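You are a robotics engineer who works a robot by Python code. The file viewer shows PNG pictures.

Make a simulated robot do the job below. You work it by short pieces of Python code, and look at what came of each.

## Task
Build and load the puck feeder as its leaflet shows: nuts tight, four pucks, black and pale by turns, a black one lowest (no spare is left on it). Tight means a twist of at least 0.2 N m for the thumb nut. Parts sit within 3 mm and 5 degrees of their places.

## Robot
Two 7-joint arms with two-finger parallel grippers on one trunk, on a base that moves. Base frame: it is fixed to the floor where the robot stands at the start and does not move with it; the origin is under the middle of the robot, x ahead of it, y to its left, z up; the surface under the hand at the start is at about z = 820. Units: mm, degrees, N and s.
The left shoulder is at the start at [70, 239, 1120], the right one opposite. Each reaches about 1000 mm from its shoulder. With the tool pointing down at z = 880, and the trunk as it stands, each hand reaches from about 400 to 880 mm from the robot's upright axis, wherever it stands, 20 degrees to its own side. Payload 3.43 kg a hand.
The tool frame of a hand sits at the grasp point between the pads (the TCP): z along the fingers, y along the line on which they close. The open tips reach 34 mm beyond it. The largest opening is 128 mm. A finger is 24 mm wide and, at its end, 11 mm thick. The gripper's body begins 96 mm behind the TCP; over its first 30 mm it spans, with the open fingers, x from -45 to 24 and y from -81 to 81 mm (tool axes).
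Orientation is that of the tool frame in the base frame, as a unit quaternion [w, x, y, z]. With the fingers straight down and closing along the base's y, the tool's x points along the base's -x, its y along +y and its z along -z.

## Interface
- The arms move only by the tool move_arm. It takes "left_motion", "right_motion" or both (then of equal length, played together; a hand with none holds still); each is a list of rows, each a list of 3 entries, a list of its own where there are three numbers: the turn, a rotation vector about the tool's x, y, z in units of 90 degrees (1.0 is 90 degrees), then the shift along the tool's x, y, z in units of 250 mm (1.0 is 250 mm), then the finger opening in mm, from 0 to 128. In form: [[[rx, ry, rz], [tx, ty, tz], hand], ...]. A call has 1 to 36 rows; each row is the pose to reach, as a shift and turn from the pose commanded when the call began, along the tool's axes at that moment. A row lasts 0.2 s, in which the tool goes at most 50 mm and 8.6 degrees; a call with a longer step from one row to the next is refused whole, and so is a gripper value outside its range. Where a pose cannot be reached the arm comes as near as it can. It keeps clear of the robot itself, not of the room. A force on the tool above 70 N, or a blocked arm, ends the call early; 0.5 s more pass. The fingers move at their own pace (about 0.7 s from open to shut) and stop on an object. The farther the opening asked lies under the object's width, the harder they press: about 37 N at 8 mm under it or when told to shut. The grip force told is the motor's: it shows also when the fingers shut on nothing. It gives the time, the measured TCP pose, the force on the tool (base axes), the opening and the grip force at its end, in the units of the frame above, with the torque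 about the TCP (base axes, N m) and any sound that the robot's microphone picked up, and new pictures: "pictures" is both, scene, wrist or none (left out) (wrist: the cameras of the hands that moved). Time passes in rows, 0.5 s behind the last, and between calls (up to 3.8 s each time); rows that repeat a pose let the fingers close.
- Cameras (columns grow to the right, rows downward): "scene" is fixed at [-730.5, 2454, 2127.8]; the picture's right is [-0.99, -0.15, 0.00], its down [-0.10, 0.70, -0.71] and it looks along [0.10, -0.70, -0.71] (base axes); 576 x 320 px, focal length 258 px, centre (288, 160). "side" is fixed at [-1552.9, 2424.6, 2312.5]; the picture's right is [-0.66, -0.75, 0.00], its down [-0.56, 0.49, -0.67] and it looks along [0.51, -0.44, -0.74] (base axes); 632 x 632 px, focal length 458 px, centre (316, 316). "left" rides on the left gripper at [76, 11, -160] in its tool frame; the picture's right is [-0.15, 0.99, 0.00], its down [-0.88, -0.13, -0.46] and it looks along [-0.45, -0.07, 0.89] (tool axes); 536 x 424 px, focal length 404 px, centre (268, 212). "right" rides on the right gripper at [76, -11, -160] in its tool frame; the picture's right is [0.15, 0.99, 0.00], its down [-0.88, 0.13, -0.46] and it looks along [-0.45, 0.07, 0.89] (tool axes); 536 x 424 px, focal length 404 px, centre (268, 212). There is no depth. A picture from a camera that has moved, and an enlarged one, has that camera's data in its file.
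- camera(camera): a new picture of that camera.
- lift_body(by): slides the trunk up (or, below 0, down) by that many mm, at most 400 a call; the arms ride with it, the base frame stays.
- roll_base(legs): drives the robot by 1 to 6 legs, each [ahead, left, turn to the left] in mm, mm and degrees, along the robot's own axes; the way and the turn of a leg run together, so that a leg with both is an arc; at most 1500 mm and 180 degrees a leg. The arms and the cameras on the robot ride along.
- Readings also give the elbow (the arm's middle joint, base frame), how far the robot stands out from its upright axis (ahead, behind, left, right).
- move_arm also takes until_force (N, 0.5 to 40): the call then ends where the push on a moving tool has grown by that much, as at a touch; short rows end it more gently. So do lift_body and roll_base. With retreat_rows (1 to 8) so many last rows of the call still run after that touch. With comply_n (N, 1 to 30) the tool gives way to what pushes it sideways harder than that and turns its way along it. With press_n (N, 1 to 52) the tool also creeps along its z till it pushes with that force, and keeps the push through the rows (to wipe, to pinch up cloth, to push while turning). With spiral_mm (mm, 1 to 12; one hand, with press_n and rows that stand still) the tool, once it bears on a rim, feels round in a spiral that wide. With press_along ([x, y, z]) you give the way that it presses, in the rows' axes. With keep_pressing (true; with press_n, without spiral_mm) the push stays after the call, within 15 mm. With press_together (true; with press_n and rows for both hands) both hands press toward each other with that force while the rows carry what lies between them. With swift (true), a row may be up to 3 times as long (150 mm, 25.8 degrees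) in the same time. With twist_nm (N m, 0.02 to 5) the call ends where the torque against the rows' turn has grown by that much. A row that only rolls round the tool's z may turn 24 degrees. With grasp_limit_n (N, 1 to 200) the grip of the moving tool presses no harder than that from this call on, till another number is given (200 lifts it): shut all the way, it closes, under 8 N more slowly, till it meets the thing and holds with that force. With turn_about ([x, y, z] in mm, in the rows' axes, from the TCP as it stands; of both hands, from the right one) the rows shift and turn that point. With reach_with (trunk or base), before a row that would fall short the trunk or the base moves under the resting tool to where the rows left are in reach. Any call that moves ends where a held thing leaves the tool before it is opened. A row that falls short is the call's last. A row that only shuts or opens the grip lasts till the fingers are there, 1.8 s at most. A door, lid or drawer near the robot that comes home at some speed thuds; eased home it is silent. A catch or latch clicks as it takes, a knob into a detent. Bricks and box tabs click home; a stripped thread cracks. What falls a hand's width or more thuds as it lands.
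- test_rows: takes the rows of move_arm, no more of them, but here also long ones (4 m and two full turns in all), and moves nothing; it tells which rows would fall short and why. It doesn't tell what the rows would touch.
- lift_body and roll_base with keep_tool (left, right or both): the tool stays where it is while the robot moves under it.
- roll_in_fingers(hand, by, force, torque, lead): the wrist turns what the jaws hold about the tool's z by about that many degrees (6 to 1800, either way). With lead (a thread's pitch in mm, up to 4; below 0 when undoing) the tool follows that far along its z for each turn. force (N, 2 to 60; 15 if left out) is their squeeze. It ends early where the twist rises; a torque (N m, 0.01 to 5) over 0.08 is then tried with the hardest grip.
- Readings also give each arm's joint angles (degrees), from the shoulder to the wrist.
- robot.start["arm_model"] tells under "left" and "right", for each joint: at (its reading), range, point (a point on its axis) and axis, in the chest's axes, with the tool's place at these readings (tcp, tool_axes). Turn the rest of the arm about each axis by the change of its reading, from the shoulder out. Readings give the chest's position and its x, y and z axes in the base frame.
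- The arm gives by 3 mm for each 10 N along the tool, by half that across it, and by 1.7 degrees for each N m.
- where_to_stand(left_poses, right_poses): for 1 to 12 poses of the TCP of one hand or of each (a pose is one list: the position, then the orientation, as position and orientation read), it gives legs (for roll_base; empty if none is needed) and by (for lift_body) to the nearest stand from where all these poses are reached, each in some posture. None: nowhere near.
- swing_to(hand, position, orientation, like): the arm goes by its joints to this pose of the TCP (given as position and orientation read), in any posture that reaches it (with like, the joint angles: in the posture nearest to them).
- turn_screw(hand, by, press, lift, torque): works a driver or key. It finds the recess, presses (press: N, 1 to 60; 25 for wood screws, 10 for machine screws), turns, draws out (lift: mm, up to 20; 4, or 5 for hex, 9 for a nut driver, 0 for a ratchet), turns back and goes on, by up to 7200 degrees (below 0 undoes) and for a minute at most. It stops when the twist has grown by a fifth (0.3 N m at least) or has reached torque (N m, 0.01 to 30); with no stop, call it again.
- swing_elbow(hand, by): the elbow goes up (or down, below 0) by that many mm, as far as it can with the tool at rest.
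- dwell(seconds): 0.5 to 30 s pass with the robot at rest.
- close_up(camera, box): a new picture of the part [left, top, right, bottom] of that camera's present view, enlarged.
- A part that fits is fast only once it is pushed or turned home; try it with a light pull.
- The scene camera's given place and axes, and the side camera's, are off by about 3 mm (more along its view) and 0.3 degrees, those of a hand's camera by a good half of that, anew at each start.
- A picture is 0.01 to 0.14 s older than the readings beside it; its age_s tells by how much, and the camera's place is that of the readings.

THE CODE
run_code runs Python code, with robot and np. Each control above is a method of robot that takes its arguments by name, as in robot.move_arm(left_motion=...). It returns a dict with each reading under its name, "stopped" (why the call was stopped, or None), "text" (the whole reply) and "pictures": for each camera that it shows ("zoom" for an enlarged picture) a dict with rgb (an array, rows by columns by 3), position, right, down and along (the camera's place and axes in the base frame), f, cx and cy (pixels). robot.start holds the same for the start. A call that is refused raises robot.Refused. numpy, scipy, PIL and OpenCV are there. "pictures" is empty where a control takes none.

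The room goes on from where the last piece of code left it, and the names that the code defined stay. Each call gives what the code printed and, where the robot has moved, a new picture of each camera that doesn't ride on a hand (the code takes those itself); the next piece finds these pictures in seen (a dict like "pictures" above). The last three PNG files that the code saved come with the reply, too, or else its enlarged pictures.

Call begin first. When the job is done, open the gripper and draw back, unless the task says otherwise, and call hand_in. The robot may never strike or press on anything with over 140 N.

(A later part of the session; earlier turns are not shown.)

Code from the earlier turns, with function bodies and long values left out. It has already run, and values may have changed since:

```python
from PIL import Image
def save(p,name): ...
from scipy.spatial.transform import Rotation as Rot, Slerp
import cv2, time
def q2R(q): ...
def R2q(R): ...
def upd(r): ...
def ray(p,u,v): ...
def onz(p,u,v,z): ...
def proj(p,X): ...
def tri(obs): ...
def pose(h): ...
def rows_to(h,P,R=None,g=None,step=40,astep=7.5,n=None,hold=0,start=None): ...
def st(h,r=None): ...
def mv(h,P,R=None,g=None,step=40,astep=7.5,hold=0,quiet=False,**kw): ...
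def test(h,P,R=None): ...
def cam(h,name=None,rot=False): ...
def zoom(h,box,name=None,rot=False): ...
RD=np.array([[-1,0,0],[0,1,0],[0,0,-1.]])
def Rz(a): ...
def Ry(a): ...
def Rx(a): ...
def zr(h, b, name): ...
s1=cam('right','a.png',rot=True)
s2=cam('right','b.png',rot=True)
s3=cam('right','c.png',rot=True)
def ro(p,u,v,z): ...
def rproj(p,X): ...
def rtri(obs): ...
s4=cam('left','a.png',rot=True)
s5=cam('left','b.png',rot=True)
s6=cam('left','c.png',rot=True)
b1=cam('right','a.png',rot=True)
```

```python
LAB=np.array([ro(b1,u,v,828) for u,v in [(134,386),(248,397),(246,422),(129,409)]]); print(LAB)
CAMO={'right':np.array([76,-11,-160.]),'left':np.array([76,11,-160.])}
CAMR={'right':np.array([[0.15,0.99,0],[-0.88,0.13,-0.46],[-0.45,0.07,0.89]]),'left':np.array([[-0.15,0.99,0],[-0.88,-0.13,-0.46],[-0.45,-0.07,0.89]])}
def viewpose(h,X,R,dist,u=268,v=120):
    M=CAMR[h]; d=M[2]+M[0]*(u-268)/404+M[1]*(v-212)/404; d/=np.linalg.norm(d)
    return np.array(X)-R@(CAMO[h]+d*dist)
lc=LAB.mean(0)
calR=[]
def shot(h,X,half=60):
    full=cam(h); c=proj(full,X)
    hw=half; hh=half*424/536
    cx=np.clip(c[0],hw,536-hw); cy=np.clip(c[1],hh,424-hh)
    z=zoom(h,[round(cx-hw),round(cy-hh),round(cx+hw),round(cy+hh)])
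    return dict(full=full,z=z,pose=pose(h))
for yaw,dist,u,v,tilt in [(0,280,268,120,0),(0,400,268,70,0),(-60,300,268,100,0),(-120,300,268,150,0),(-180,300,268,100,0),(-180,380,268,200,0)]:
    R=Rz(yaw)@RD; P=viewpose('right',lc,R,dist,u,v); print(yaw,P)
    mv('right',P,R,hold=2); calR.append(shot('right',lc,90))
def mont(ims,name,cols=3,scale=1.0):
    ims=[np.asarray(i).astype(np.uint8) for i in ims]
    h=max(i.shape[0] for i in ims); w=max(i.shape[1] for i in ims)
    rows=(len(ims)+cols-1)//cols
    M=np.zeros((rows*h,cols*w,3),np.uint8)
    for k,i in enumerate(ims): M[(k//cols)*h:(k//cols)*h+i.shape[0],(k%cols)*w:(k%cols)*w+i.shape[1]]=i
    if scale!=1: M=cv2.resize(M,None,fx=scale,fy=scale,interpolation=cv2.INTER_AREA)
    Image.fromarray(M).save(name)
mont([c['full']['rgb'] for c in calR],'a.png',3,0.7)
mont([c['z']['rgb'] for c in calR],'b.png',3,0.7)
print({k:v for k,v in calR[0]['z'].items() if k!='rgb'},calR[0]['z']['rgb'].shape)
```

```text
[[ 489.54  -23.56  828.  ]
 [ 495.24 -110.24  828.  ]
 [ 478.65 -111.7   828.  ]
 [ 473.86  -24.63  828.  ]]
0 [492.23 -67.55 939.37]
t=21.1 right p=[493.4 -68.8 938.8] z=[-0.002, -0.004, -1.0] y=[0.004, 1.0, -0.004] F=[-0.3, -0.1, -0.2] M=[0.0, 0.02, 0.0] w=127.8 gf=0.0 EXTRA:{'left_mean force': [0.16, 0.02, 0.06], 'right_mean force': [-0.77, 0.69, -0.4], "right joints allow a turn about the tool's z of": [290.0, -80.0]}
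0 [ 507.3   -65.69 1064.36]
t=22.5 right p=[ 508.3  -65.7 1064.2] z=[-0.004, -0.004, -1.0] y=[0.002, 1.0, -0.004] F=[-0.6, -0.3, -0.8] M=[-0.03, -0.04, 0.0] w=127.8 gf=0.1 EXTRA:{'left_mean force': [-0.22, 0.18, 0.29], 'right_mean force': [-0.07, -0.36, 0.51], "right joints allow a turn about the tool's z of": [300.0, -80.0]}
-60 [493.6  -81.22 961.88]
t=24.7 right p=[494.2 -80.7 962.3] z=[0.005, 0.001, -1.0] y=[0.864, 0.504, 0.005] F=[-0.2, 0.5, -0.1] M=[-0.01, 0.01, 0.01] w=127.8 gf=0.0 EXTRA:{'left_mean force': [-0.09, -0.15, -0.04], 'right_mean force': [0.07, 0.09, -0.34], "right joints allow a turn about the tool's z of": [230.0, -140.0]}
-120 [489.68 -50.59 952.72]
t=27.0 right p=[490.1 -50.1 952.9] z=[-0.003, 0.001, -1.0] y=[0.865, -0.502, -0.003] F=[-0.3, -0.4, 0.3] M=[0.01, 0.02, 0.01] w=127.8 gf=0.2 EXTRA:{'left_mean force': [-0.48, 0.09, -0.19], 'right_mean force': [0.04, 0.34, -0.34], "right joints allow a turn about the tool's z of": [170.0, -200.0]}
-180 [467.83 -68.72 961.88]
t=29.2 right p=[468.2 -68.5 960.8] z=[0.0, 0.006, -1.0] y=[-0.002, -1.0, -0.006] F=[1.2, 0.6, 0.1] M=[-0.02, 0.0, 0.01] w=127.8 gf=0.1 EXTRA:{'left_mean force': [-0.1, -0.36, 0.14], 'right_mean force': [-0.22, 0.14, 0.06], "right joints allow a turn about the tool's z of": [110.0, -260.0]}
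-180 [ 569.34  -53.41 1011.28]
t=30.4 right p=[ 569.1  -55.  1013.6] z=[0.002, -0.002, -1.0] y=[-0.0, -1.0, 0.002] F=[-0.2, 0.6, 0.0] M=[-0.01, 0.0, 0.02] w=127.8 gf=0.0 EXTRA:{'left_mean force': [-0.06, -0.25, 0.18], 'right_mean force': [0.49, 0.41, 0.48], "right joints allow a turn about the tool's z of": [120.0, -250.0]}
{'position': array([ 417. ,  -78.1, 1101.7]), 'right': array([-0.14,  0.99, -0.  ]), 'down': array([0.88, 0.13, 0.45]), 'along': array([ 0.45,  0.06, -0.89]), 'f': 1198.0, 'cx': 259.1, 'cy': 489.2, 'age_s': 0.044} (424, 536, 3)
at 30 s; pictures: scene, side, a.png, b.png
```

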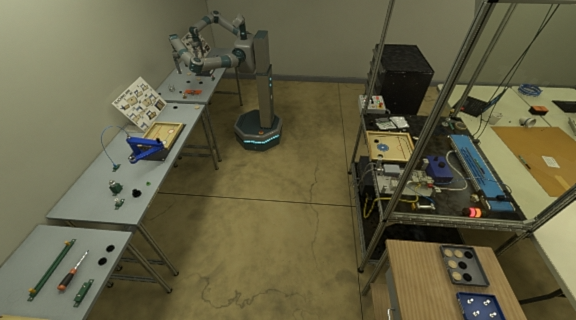

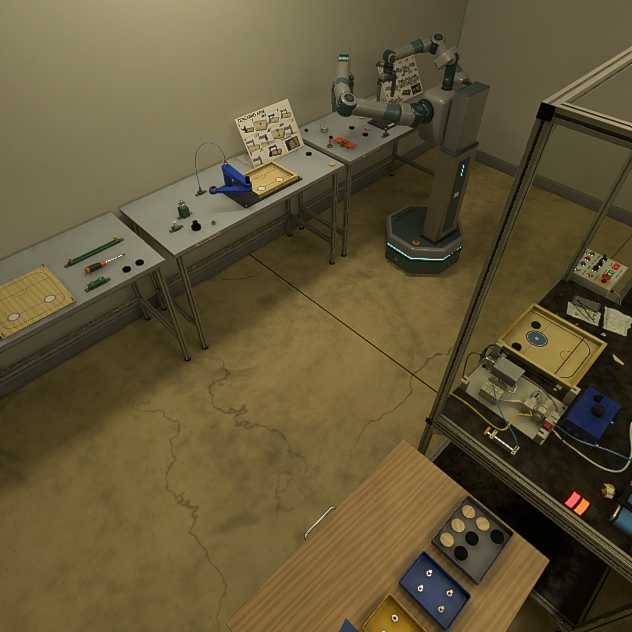

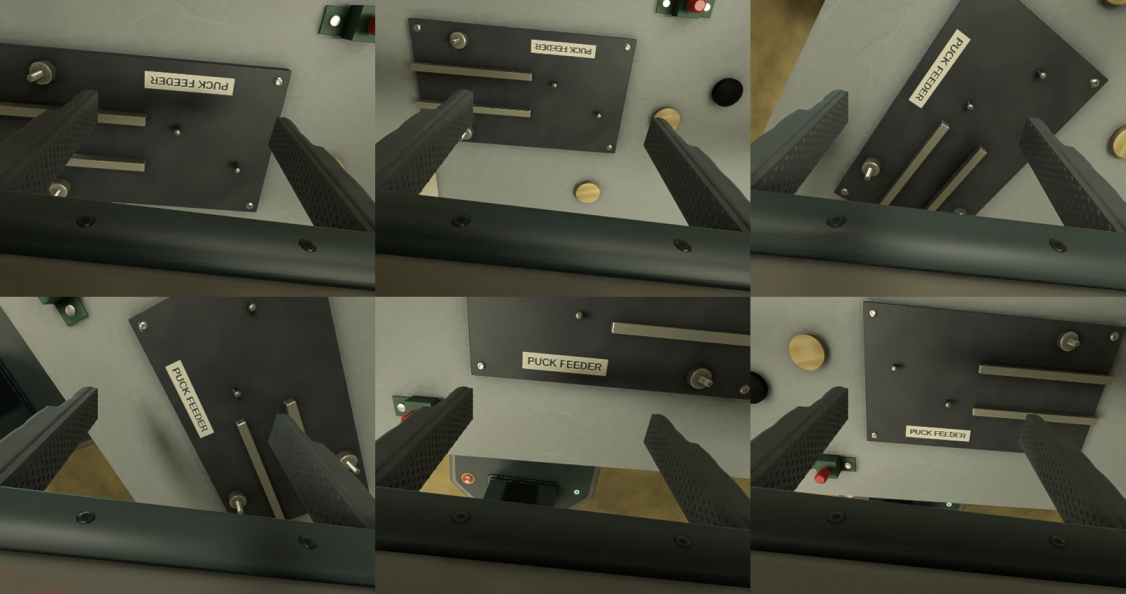

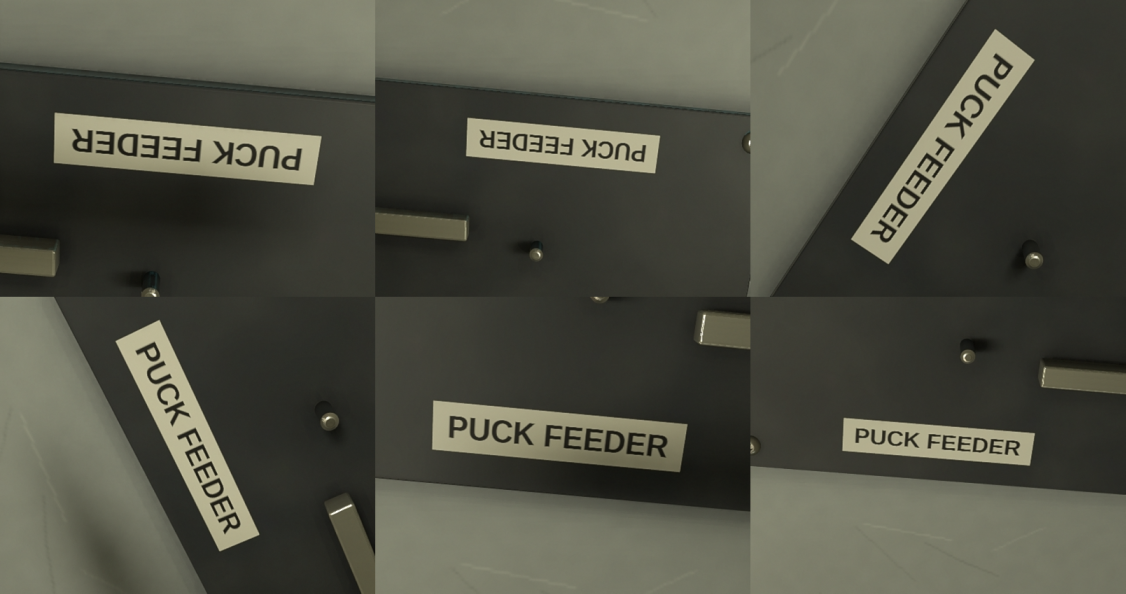

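```python
from scipy.ndimage import map_coordinates, gaussian_filter
from scipy.optimize import least_squares
def gray(p): return np.asarray(p['rgb']).astype(float).mean(2)
def refine_poly(p,pts,rng=(14,4),sign=-1,G=None):
    # pts: polygon px (continuous coords, pixel centre at +0.5). sign -1: inside bright
    if G is None: G=gaussian_filter(gray(p),0.8)
    pts=np.array(pts,float); n=len(pts)
    for R_ in rng:
        c=pts.mean(0); lines=[]
        for i in range(n):
            a,b=pts[i],pts[(i+1)%n]; t=(b-a)/np.linalg.norm(b-a); nn=np.array([t[1],-t[0]])
            if nn@((a+b)/2-c)<0: nn=-nn
            Q=[]
            s=np.arange(-R_,R_+.01,0.25)
            for f in np.linspace(.2,.8,25):
                q=a+(b-a)*f; xy=q[None]+s[:,None]*nn
                v=map_coordinates(G,[xy[:,1]-.5,xy[:,0]-.5],order=1,mode='nearest'); g=np.gradient(gaussian_filter(v,2))*sign
                k=np.argmax(g); w=np.clip(g-0.5*g[k],0,None)*(np.abs(s-s[k])<3)
                Q.append(q+nn*(w@s)/w.sum())
            Q=np.array(Q,np.float32); L=cv2.fitLine(Q,cv2.DIST_HUBER,0,0.01,0.01).ravel(); lines.append(L)
        new=[]
        for i in range(n):
            L1,L2=lines[i-1],lines[i]
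            s_=np.linalg.solve(np.array([L1[:2],-L2[:2]]).T,L2[2:]-L1[2:]); new.append(L1[2:]+s_[0]*L1[:2])
        pts=np.array(new,float)
    return pts
def find_label(p):
    G=gaussian_filter(gray(p),1); pr=np.array([proj(p,X) for X in LAB])
    m=np.zeros(G.shape,np.uint8); cv2.fillPoly(m,[pr.astype(np.int32)],1)
    hi=np.percentile(G[m>0],70); m2=cv2.dilate(m,np.ones((41,41),np.uint8)); lo=np.median(G[(m2>0)&(m==0)])
    b=((G>(hi+lo)/2)).astype(np.uint8)
    cs,_=cv2.findContours(b,cv2.RETR_LIST,cv2.CHAIN_APPROX_NONE)
    best=None
    for c in cs:
        a=cv2.contourArea(c)
        if 0.6<a/m.sum()<1.5:
            d=np.linalg.norm(c[:,0].mean(0)-pr.mean(0))
            if best is None or d<best[0]: best=(d,c)
    c=best[1]; ap=cv2.approxPolyDP(cv2.convexHull(c),8,True)[:,0].astype(float)+.5
    sh=c[:,0].mean(0)-pr.mean(0)
    pts=np.array([ap[np.argmin(np.linalg.norm(ap-(q+sh),axis=1))] for q in pr])
    return refine_poly(p,pts,(4,3))
for R,dist,u,v in [(Rz(-150)@RD@Ry(-15),300,268,120),(Rz(-90)@RD@Ry(20),300,268,120),(Rz(-30)@RD@Rx(20),300,268,120),(Rz(0)@RD@Ry(20),300,268,120),(Rz(30)@RD@Ry(-15),300,268,120),(Rz(0)@RD@Rx(-20),300,268,120)]:
    P=viewpose('right',lc,R,dist,u,v)
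    assert P[2]>930,P
    mv('right',P,R,hold=2,quiet=True); calR.append(shot('right',lc,90))
for c in calR: c['lab']=find_label(c['z'])
def corr(p,x):
    q=dict(p); A=np.array([p['right'],p['down'],p['along']]).T
    U,_,Vt=np.linalg.svd(A); A=U@Vt
    q['position']=np.array(p['position'])+A@x[:3]
    B=A@Rot.from_rotvec(np.radians(x[3:6])).as_matrix()
    q['right'],q['down'],q['along']=B.T
    return q
def calib(cal):
    def f(x):
        L=x[6:].reshape(4,3); r=[]
        for c in cal:
            q=corr(c['z'],x[:6])
            for X,uv in zip(L,c['lab']):
                d=(X-q['position'])@q['along']
                r+=list((proj(q,X)-uv)*d/q['f'])
        r+=list(x[:3]/2*0.25)+list(x[3:6]/0.2*0.25)
        return np.array(r)
    s=least_squares(f,np.r_[np.zeros(6),LAB.ravel()])
    print('x',s.x[:6],'\n',s.x[6:].reshape(4,3)); print(s.fun[:-6].reshape(len(cal),4,2).mean(1).T, s.fun[:-6].std())
    print('sd',np.sqrt(np.diag(np.linalg.inv(s.jac.T@s.jac)))[:9]*0.3)
    return s.x
xR=calib(calR)
```

```text
x [ 1.82  2.94 -3.76  0.07 -0.27  0.33] 
 [[ 491.82  -23.97  833.68]
 [ 496.15 -109.82  833.84]
 [ 479.85 -110.65  833.85]
 [ 475.54  -24.78  833.7 ]]
[[-0.45 -0.39  0.12 -1.05  0.64  0.19  1.41  0.25 -0.25 -0.21  0.42 -0.68]
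 [ 0.91  0.04 -1.35 -0.32  1.08  0.24 -0.3  -1.11 -0.6   0.63  0.19  0.61]] 0.6872270430471087
sd [0.38 0.38 0.63 0.06 0.07 0.1  0.11 0.12 0.3 ]
at 43 s; pictures: scene, side, 072_zoom.png, 075_zoom.png, 078_zoom.png
```

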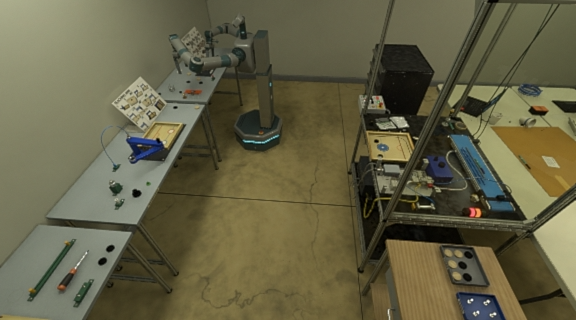

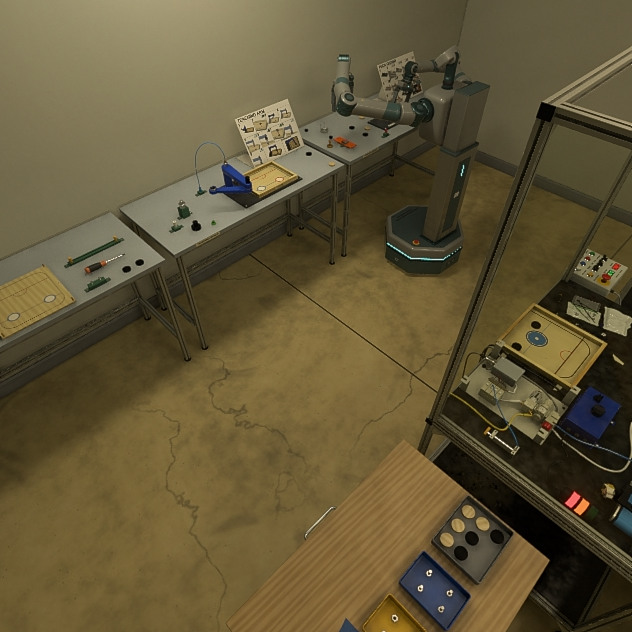

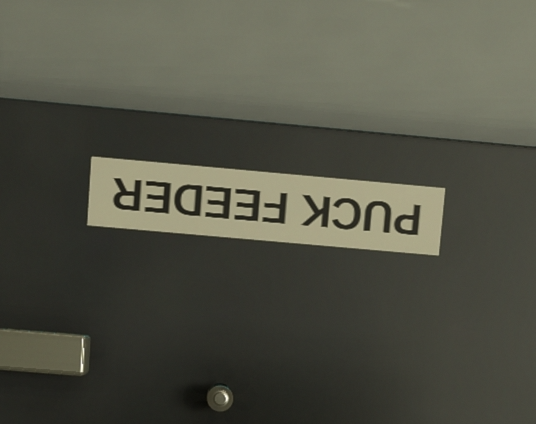

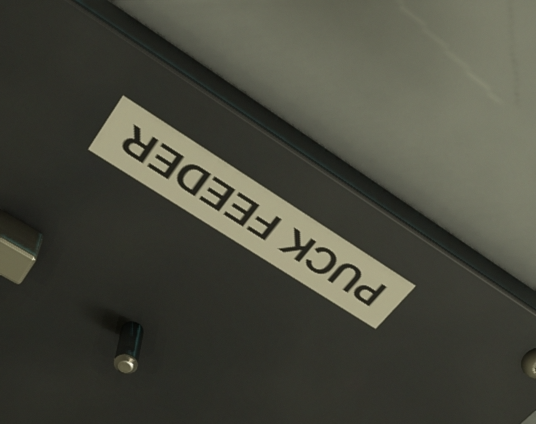

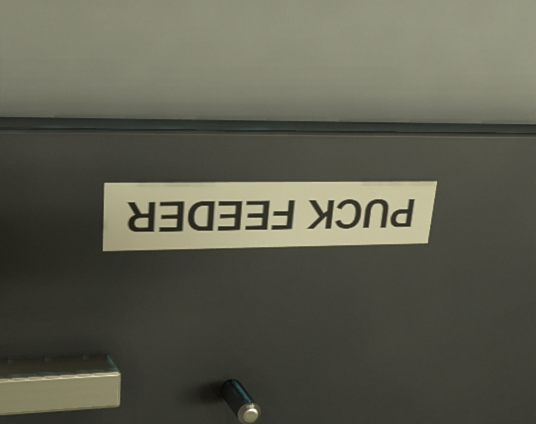

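```python
XC={'right':xR[:6].copy(),'left':np.zeros(6)}
LAB=xR[6:].reshape(4,3).copy(); ZP=LAB[:,2].mean(); LAB[:,2]=ZP
ea=(LAB[1]-LAB[0])+(LAB[2]-LAB[3]); ea/=np.linalg.norm(ea); eb=np.cross([0,0,1],ea); O=LAB.mean(0)
print(ea,eb,O,np.degrees(np.arctan2(eb[1],eb[0])))
def W(a,b,c=0): return O+ea*a+eb*b+np.array([0,0,c])
def PL(X): d=np.array(X)-O; return np.array([d@ea,d@eb,d[2]])
def C(h,p): return corr(p,XC[h])
def ortho(p,cen,half,ppm=8,e1=None,e2=None,grid=5,lab=None):
    if e1 is None: e1,e2=ea,eb
    hx,hy=(half,half) if np.isscalar(half) else half
    nx,ny=int(2*hx*ppm),int(2*hy*ppm)
    A,B=np.meshgrid((np.arange(nx)+.5)/ppm-hx,hy-(np.arange(ny)+.5)/ppm)
    X=np.array(cen)[None,None]+A[...,None]*e1+B[...,None]*e2-np.array(p['position'])
    z=X@np.array(p['along']); u=p['cx']+p['f']*(X@np.array(p['right']))/z-.5; v=p['cy']+p['f']*(X@np.array(p['down']))/z-.5
    im=cv2.remap(np.asarray(p['rgb']).astype(np.uint8),u.astype(np.float32),v.astype(np.float32),cv2.INTER_CUBIC)
    im=np.clip(255*(im/255.)**0.7,0,255).astype(np.uint8)
    if grid:
        for k in np.arange(-int(hx//grid),int(hx//grid)+1)*grid:
            for m in np.arange(-int(hy//grid),int(hy//grid)+1)*grid:
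                x,y=int((k+hx)*ppm),int((hy-m)*ppm)
                if k==0 and m==0: cv2.drawMarker(im,(x,y),(255,0,0),cv2.MARKER_CROSS,9,1)
                else: cv2.circle(im,(x,y),1,(0,255,255) if (k and m) else (255,0,0),-1)
    if lab: cv2.putText(im,lab,(3,14),cv2.FONT_HERSHEY_SIMPLEX,0.5,(255,255,0),1)
    return im
def labfix(q,uv):
    # small shift of camera so that the label fits
    def f(x):
        qq=corr(q,x); r=[]
        for X,w in zip(LAB,uv): r+=list((proj(qq,X)-w)*((X-qq['position'])@qq['along'])/qq['f']/0.05)
        return np.r_[r,x[:3]/0.4,x[3:]/0.1]
    return least_squares(f,np.zeros(6)).x
for c in calR:
    q=C('right',c['z']); c['fx']=labfix(q,c['lab']); c['F']=corr(C('right',c['full']),c['fx']); c['Z']=corr(q,c['fx'])
mont([ortho(calR[k]['F'],W(50,65,0),(160,100),3.5,grid=10) for k in (1,5)],'a.png',1)
mont([ortho(calR[k]['F'],W(50,65,0),(160,100),3.5,grid=10) for k in (7,9)],'b.png',1)
```

```text
[ 0.05 -1.    0.  ] [ 1.    0.05 -0.  ] [485.84 -67.3  833.77] 2.878919517876348
at 43 s; pictures: a.png, b.png
```

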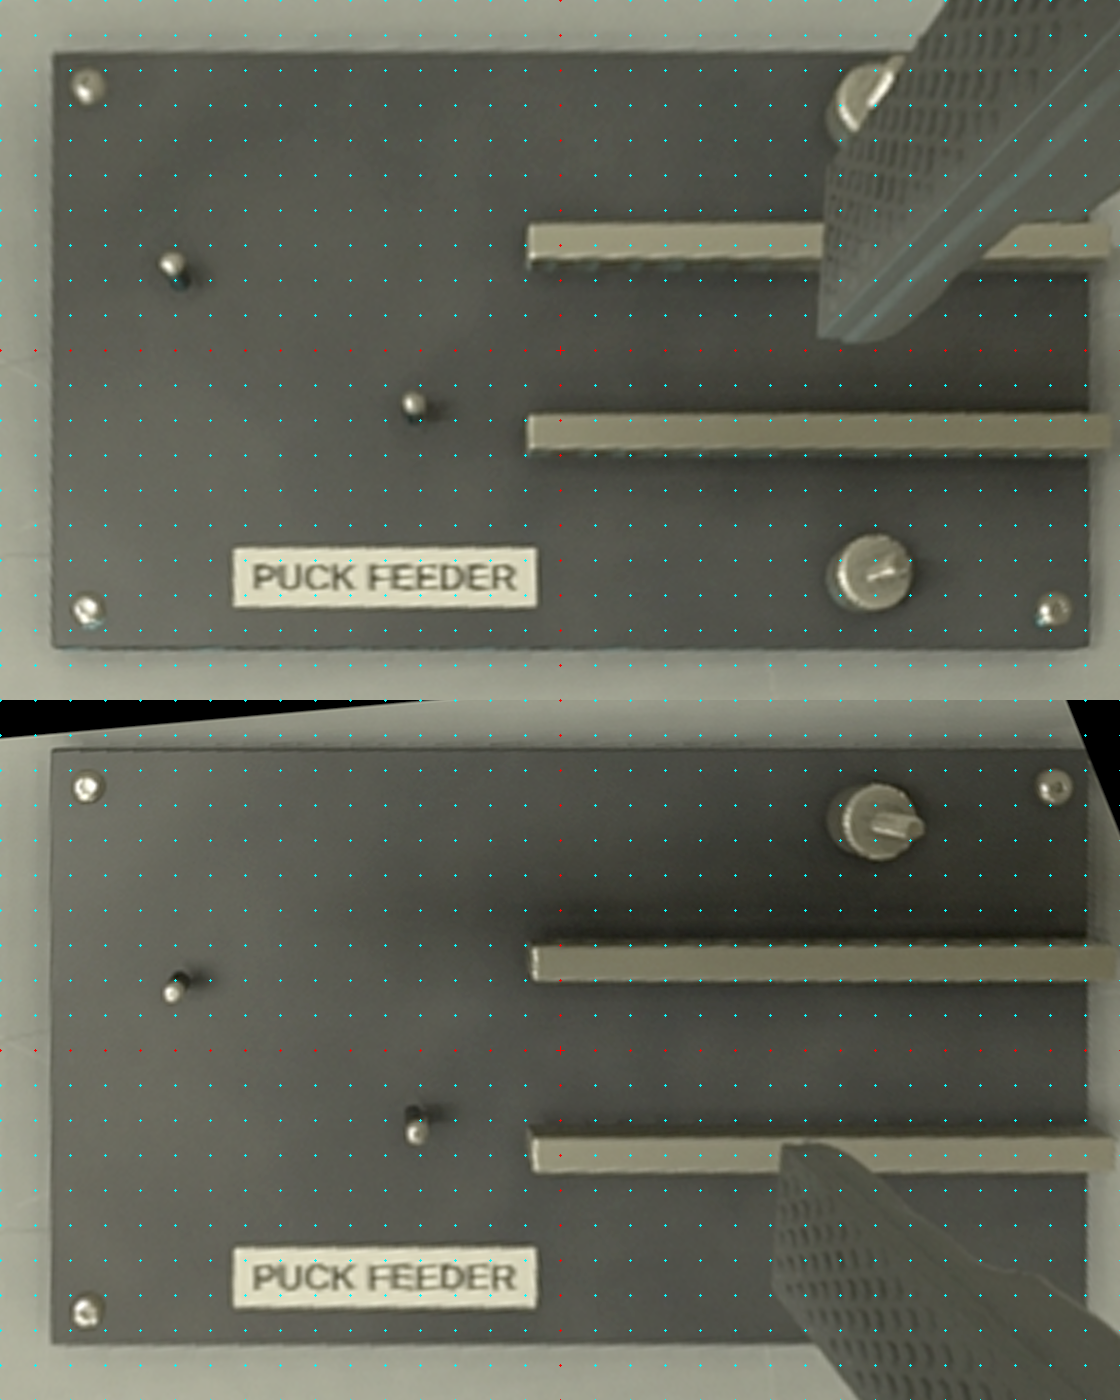

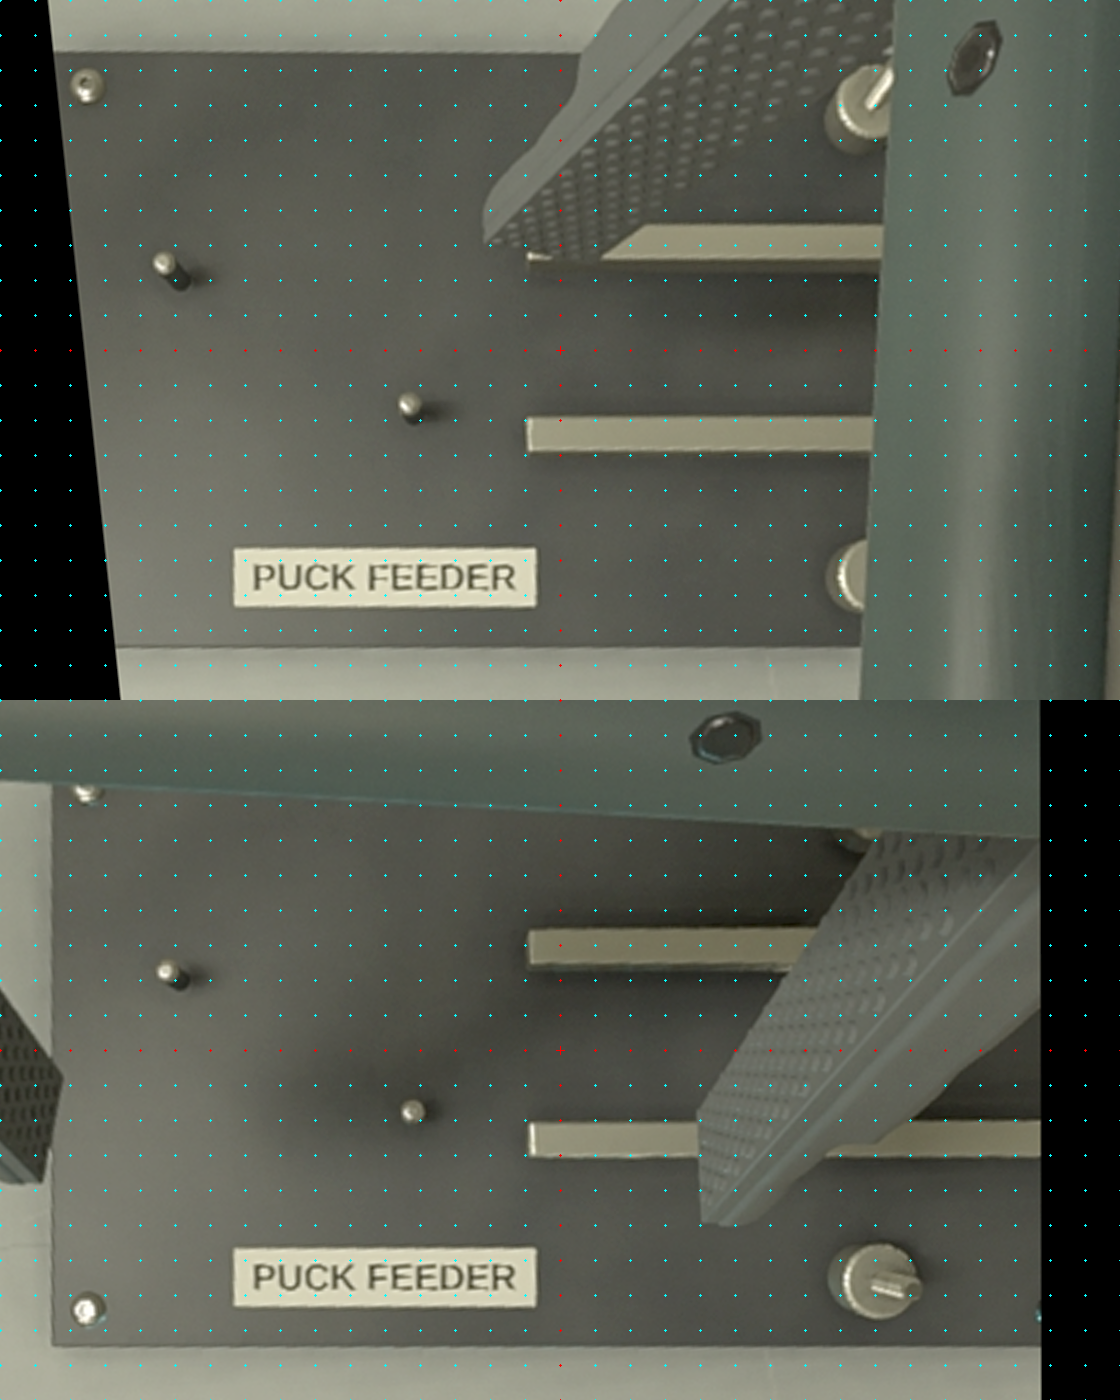

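```python
def zat(h,full,X,half=45):
    c=proj(full,X); hw=half; hh=half*424/536
    cx=np.clip(c[0],hw,536-hw); cy=np.clip(c[1],hh,424-hh)
    return zoom(h,[round(cx-hw),round(cy-hh),round(cx+hw),round(cy+hh)])
def look(h,pts,half=45,label=False):
    full=C(h,cam(h)); fx=np.zeros(6)
    if label:
        zl=C(h,zat(h,full,O,100)); fx=labfix(zl,find_label(zl))
    zs=[corr(C(h,zat(h,full,X,half)),fx) for X in pts]
    return dict(F=corr(full,fx),Z=zs,fx=fx,pose=pose(h))
def opt(p,cen,x,y,half,ppm,e1=None,e2=None):
    if e1 is None: e1,e2=ea,eb
    hx,hy=(half,half) if np.isscalar(half) else half
    X=np.array(cen)+e1*(x/ppm-hx)+e2*(hy-y/ppm); return (p,*proj(p,X))
RP=Rz(2.88)@RD
feat=[W(136,0,30),W(136,130,30),W(-58.5,84.5,14),W(8,46,14)]
mv('right',W(70,10,190),RP,hold=2); v1=look('right',feat,label=True)
mv('right',W(80,50,200),Rz(-90)@RP,hold=2); v2=look('right',feat,label=True)
mv('right',W(70,100,200),Rz(-180)@RP,hold=2); v3=look('right',feat,label=True)
for v in (v1,v2,v3): print(v['fx'])
mont([v['Z'][k]['rgb'] for v in (v1,v2,v3) for k in range(4)],'a.png',4,0.55)
mont([ortho(v['Z'][k],feat[k],15,10) for v in (v1,v2,v3) for k in range(4)],'b.png',4)
```

```text
t=43.9 right p=[ 497.  -137.8 1023.8] z=[-0.004, 0.002, -1.0] y=[-0.056, 0.998, 0.002] F=[0.2, 0.3, 0.5] M=[0.0, 0.02, 0.01] w=127.8 gf=0.0 EXTRA:{'left_mean force': [0.29, -0.11, 0.19], 'right_mean force': [-0.4, -0.3, 0.74], "right joints allow a turn about the tool's z of": [300.0, -70.0]}
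t=47.0 right p=[ 541.6 -143.7 1033.2] z=[0.0, -0.003, -1.0] y=[0.999, 0.051, -0.0] F=[0.1, -0.7, -0.6] M=[-0.02, -0.02, 0.0] w=127.8 gf=0.1 EXTRA:{'left_mean force': [-0.13, -0.07, -0.21], 'right_mean force': [0.43, 0.21, -0.39], "right joints allow a turn about the tool's z of": [210.0, -150.0]}
code13:20: RuntimeWarning: invalid value encountered in divide
  Q.append(q+nn*(w@s)/w.sum())
Traceback (most recent call last):
  File "code15", line 19, in <module>
    mv('right',W(80,50,200),Rz(-90)@RP,hold=2); v2=look('right',feat,label=True)
                                                   ~~~~^^^^^^^^^^^^^^^^^^^^^^^^^
  File "code15", line 9, in look
    zl=C(h,zat(h,full,O,100)); fx=labfix(zl,find_label(zl))
                                            ~~~~~~~~~~^^^^
  File "code13", line 43, in find_label
    return refine_poly(p,pts,(4,3))
  File "code13", line 25, in refine_poly
    s_=np.linalg.solve(np.array([L1[:2],-L2[:2]]).T,L2[2:]-L1[2:]); new.append(L1[2:]+s_[0]*L1[:2])
numpy.linalg.LinAlgError: Singular matrix
at 47 s; pictures: scene, side, 085_zoom.png, 086_zoom.png, 089_zoom.png
```

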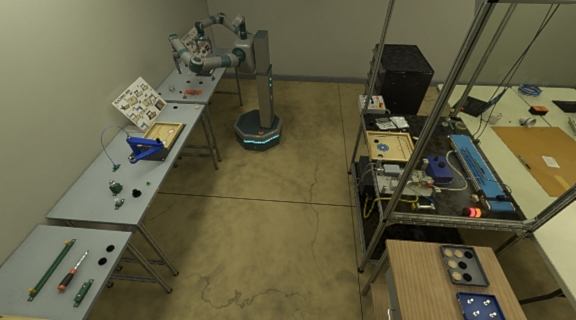

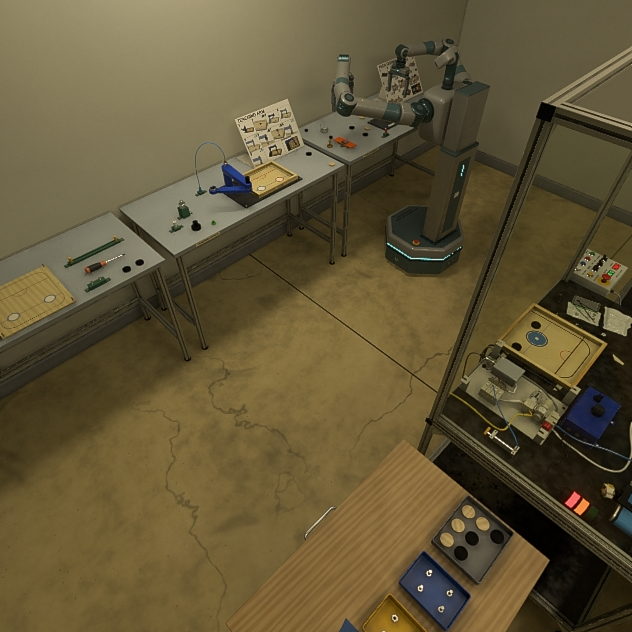

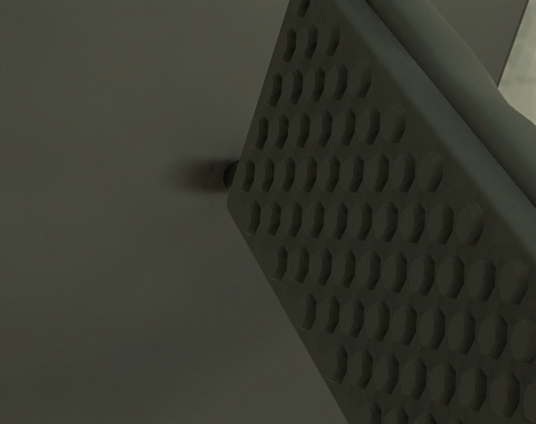

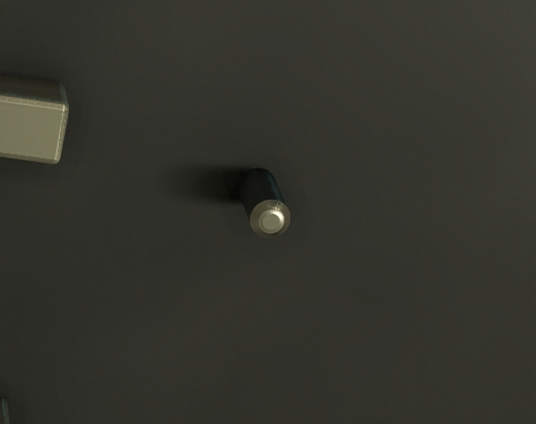

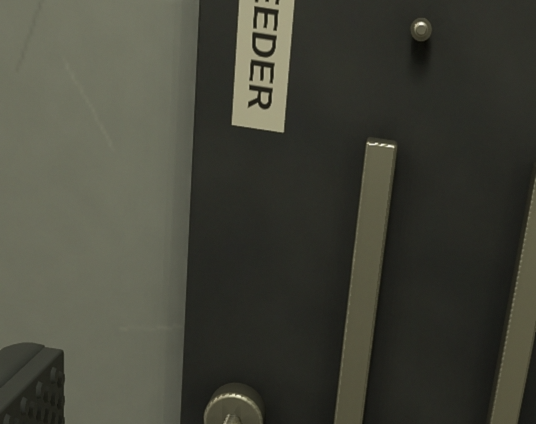

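```python
mv('right',W(0,60,200),Rz(-90)@RP,hold=2); v2=look('right',feat,label=True)
mv('right',W(70,100,220),Rz(-180)@RP,hold=2); v3=look('right',feat,label=True)
for v in (v1,v2,v3): print(v['fx'])
mont([v['Z'][k]['rgb'] for v in (v1,v2,v3) for k in range(4)],'a.png',4,0.55)
mont([ortho(v['Z'][k],feat[k],15,10) for v in (v1,v2,v3) for k in range(4)],'b.png',4)
```

```text
t=48.8 right p=[ 545.3  -63.4 1033.9] z=[-0.001, -0.004, -1.0] y=[0.999, 0.051, -0.002] F=[0.4, -0.5, -0.5] M=[0.0, 0.05, 0.0] w=127.8 gf=0.0 EXTRA:{'left_mean force': [0.01, 0.12, -0.27], 'right_mean force': [0.08, 0.57, -0.14], "right joints allow a turn about the tool's z of": [220.0, -160.0]}
t=51.9 right p=[ 589.6 -134.3 1052.9] z=[-0.0, 0.002, -1.0] y=[0.048, -0.999, -0.002] F=[-0.3, -0.4, 0.5] M=[0.02, 0.03, 0.0] w=127.8 gf=0.0 EXTRA:{'left_mean force': [-0.09, -0.12, 0.07], 'right_mean force': [0.31, -0.32, 0.09], "right joints allow a turn about the tool's z of": [130.0, -240.0]}
[-0.27  0.07 -0.84  0.04  0.03  0.03]
[ 0.18  0.22 -0.03 -0.1   0.08 -0.03]
[ 0.43  0.14 -0.38 -0.04  0.13  0.03]
at 52 s; pictures: scene, side, a.png, b.png
```

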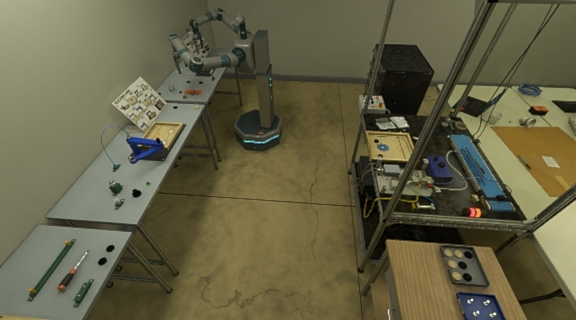

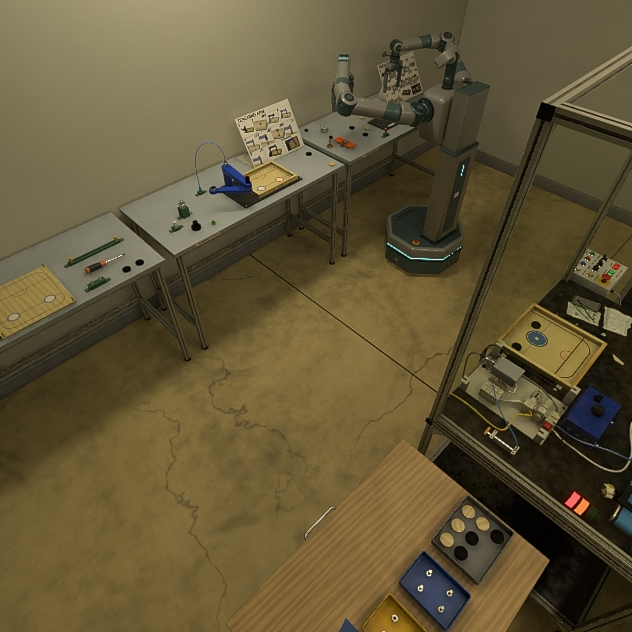

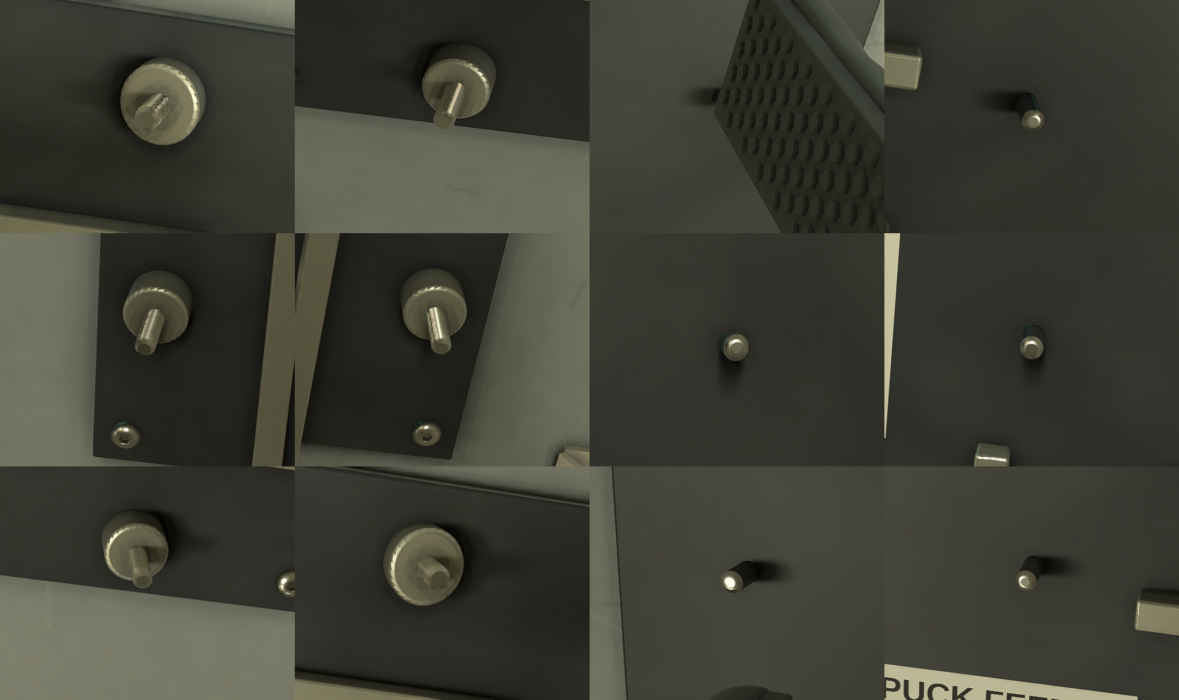

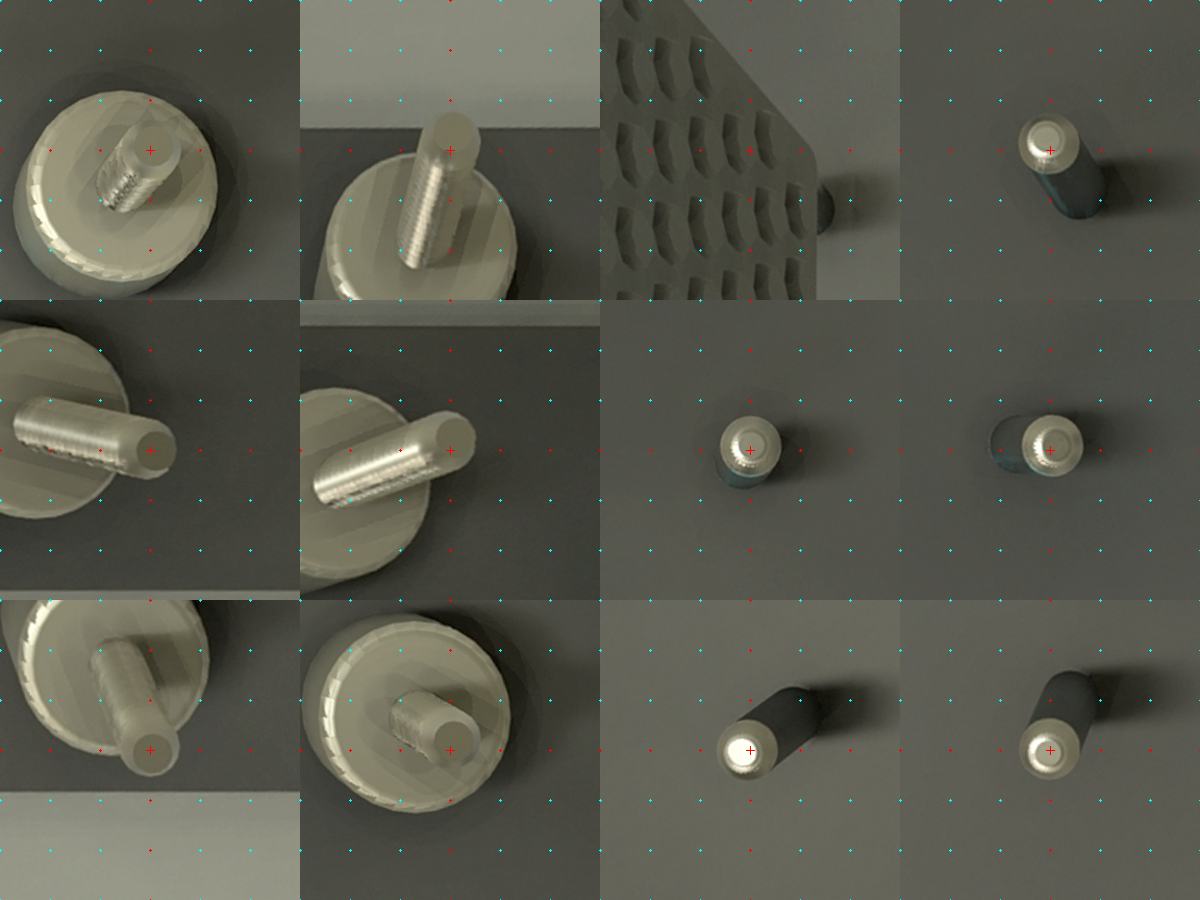

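```python
V=[v1,v2,v3]
def T(k,pk):
    X,res=tri([opt(V[i]['Z'][k],feat[k],x,y,15,10) for i,(x,y) in pk.items()]); print(PL(X),res); return X
T(0,{0:(154,147),1:(155,151),2:(152,153)})
T(1,{0:(152,134),1:(155,139),2:(153,141)})
T(0,{0:(122,186),1:(37,122),2:(116,60)})
T(2,{1:(151,146),2:(143,152)})
T(3,{0:(146,140),1:(155,145),2:(147,151)})
mont([ortho(v['F'],W(110,65.4,10),(100,45),6) for v in V],'b.png',1)
sl0=np.array([834,-35,832.])
mv('right',[620,-60,1050],RD)
mv('right',viewpose('right',sl0,RD,300,268,215),RD,hold=2); w1=look('right',[sl0],60)
test('right',viewpose('right',sl0,RD,260,268,70),RD)
test('right',[834,-35,860],Rz(90)@RD)
test('right',[834,-35,860],Rz(-90)@RD)
mont([w1['F']['rgb'],w1['Z'][0]['rgb']],'a.png',2)
```

```text
[136.13   0.07  30.72] [[1.1, -0.5], [0.3, 0.5], [0.5, -0.0]]
[136.06 131.    30.83] [[0.0, -0.5], [0.5, 0.5], [-0.5, -0.0]]
[136.3    0.09  10.87] [[0.1, -0.2], [-0.0, 0.3], [-0.2, -0.2]]
[-58.53  84.74  15.94] [[0.3, -0.2], [0.2, 0.2]]
[ 8.   46.48 15.75] [[-0.3, 0.4], [-0.2, -0.5], [0.2, 0.2]]
t=57.3 right p=[ 619.8  -58.7 1051.6] z=[0.002, 0.002, -1.0] y=[0.004, 1.0, 0.002] F=[-0.5, -0.4, -0.3] M=[0.0, -0.01, 0.01] w=127.8 gf=0.0 EXTRA:{"right joints allow a turn about the tool's z of": [310.0, -60.0]}
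t=59.5 right p=[774.4 -46.  937.1] z=[-0.0, 0.002, -1.0] y=[-0.004, 1.0, 0.002] F=[-0.1, 0.8, -1.1] M=[0.01, 0.0, -0.02] w=127.8 gf=0.0 EXTRA:{'left_mean force': [-0.24, -0.05, 0.0], 'right_mean force': [0.64, -0.08, 0.05], "right joints allow a turn about the tool's z of": [310.0, -30.0]}
right hand would fall short: row 2, 3 (row 2: the arm is stretched; short by 30.0 mm and 0.0 degrees; no clear posture reaches the last pose from here; it does with the base 200.0 mm ahead and 0.0 to the left; with reach_with the robot looks for a place from which the rows are in reach)
right hand would fall short: row 5, 6, 7, 8, 9, 10, 11, 12 (row 5: joint 7 at its end (1 is at the shoulder); short by 10.0 mm and 9.0 degrees; no clear posture reaches the last pose from here; it does with the base 100.0 mm ahead and 0.0 to the left; it does with the tool turned by [0.0, -30.0, 0.0] degrees about the base axes; with reach_with the robot looks for a place from which the rows are in reach)
right hand would fall short: row 10, 11, 12, 13 (row 10: the arm is stretched; short by 8.0 mm and 7.0 degrees; no clear posture reaches the last pose from here; it does with the base 100.0 mm ahead and 0.0 to the left; it does with the tool turned by [21.0, -21.0, 0.0] degrees about the base axes; with reach_with the robot looks for a place from which the rows are in reach)
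at 59 s; pictures: scene, side, b.png, a.png
```

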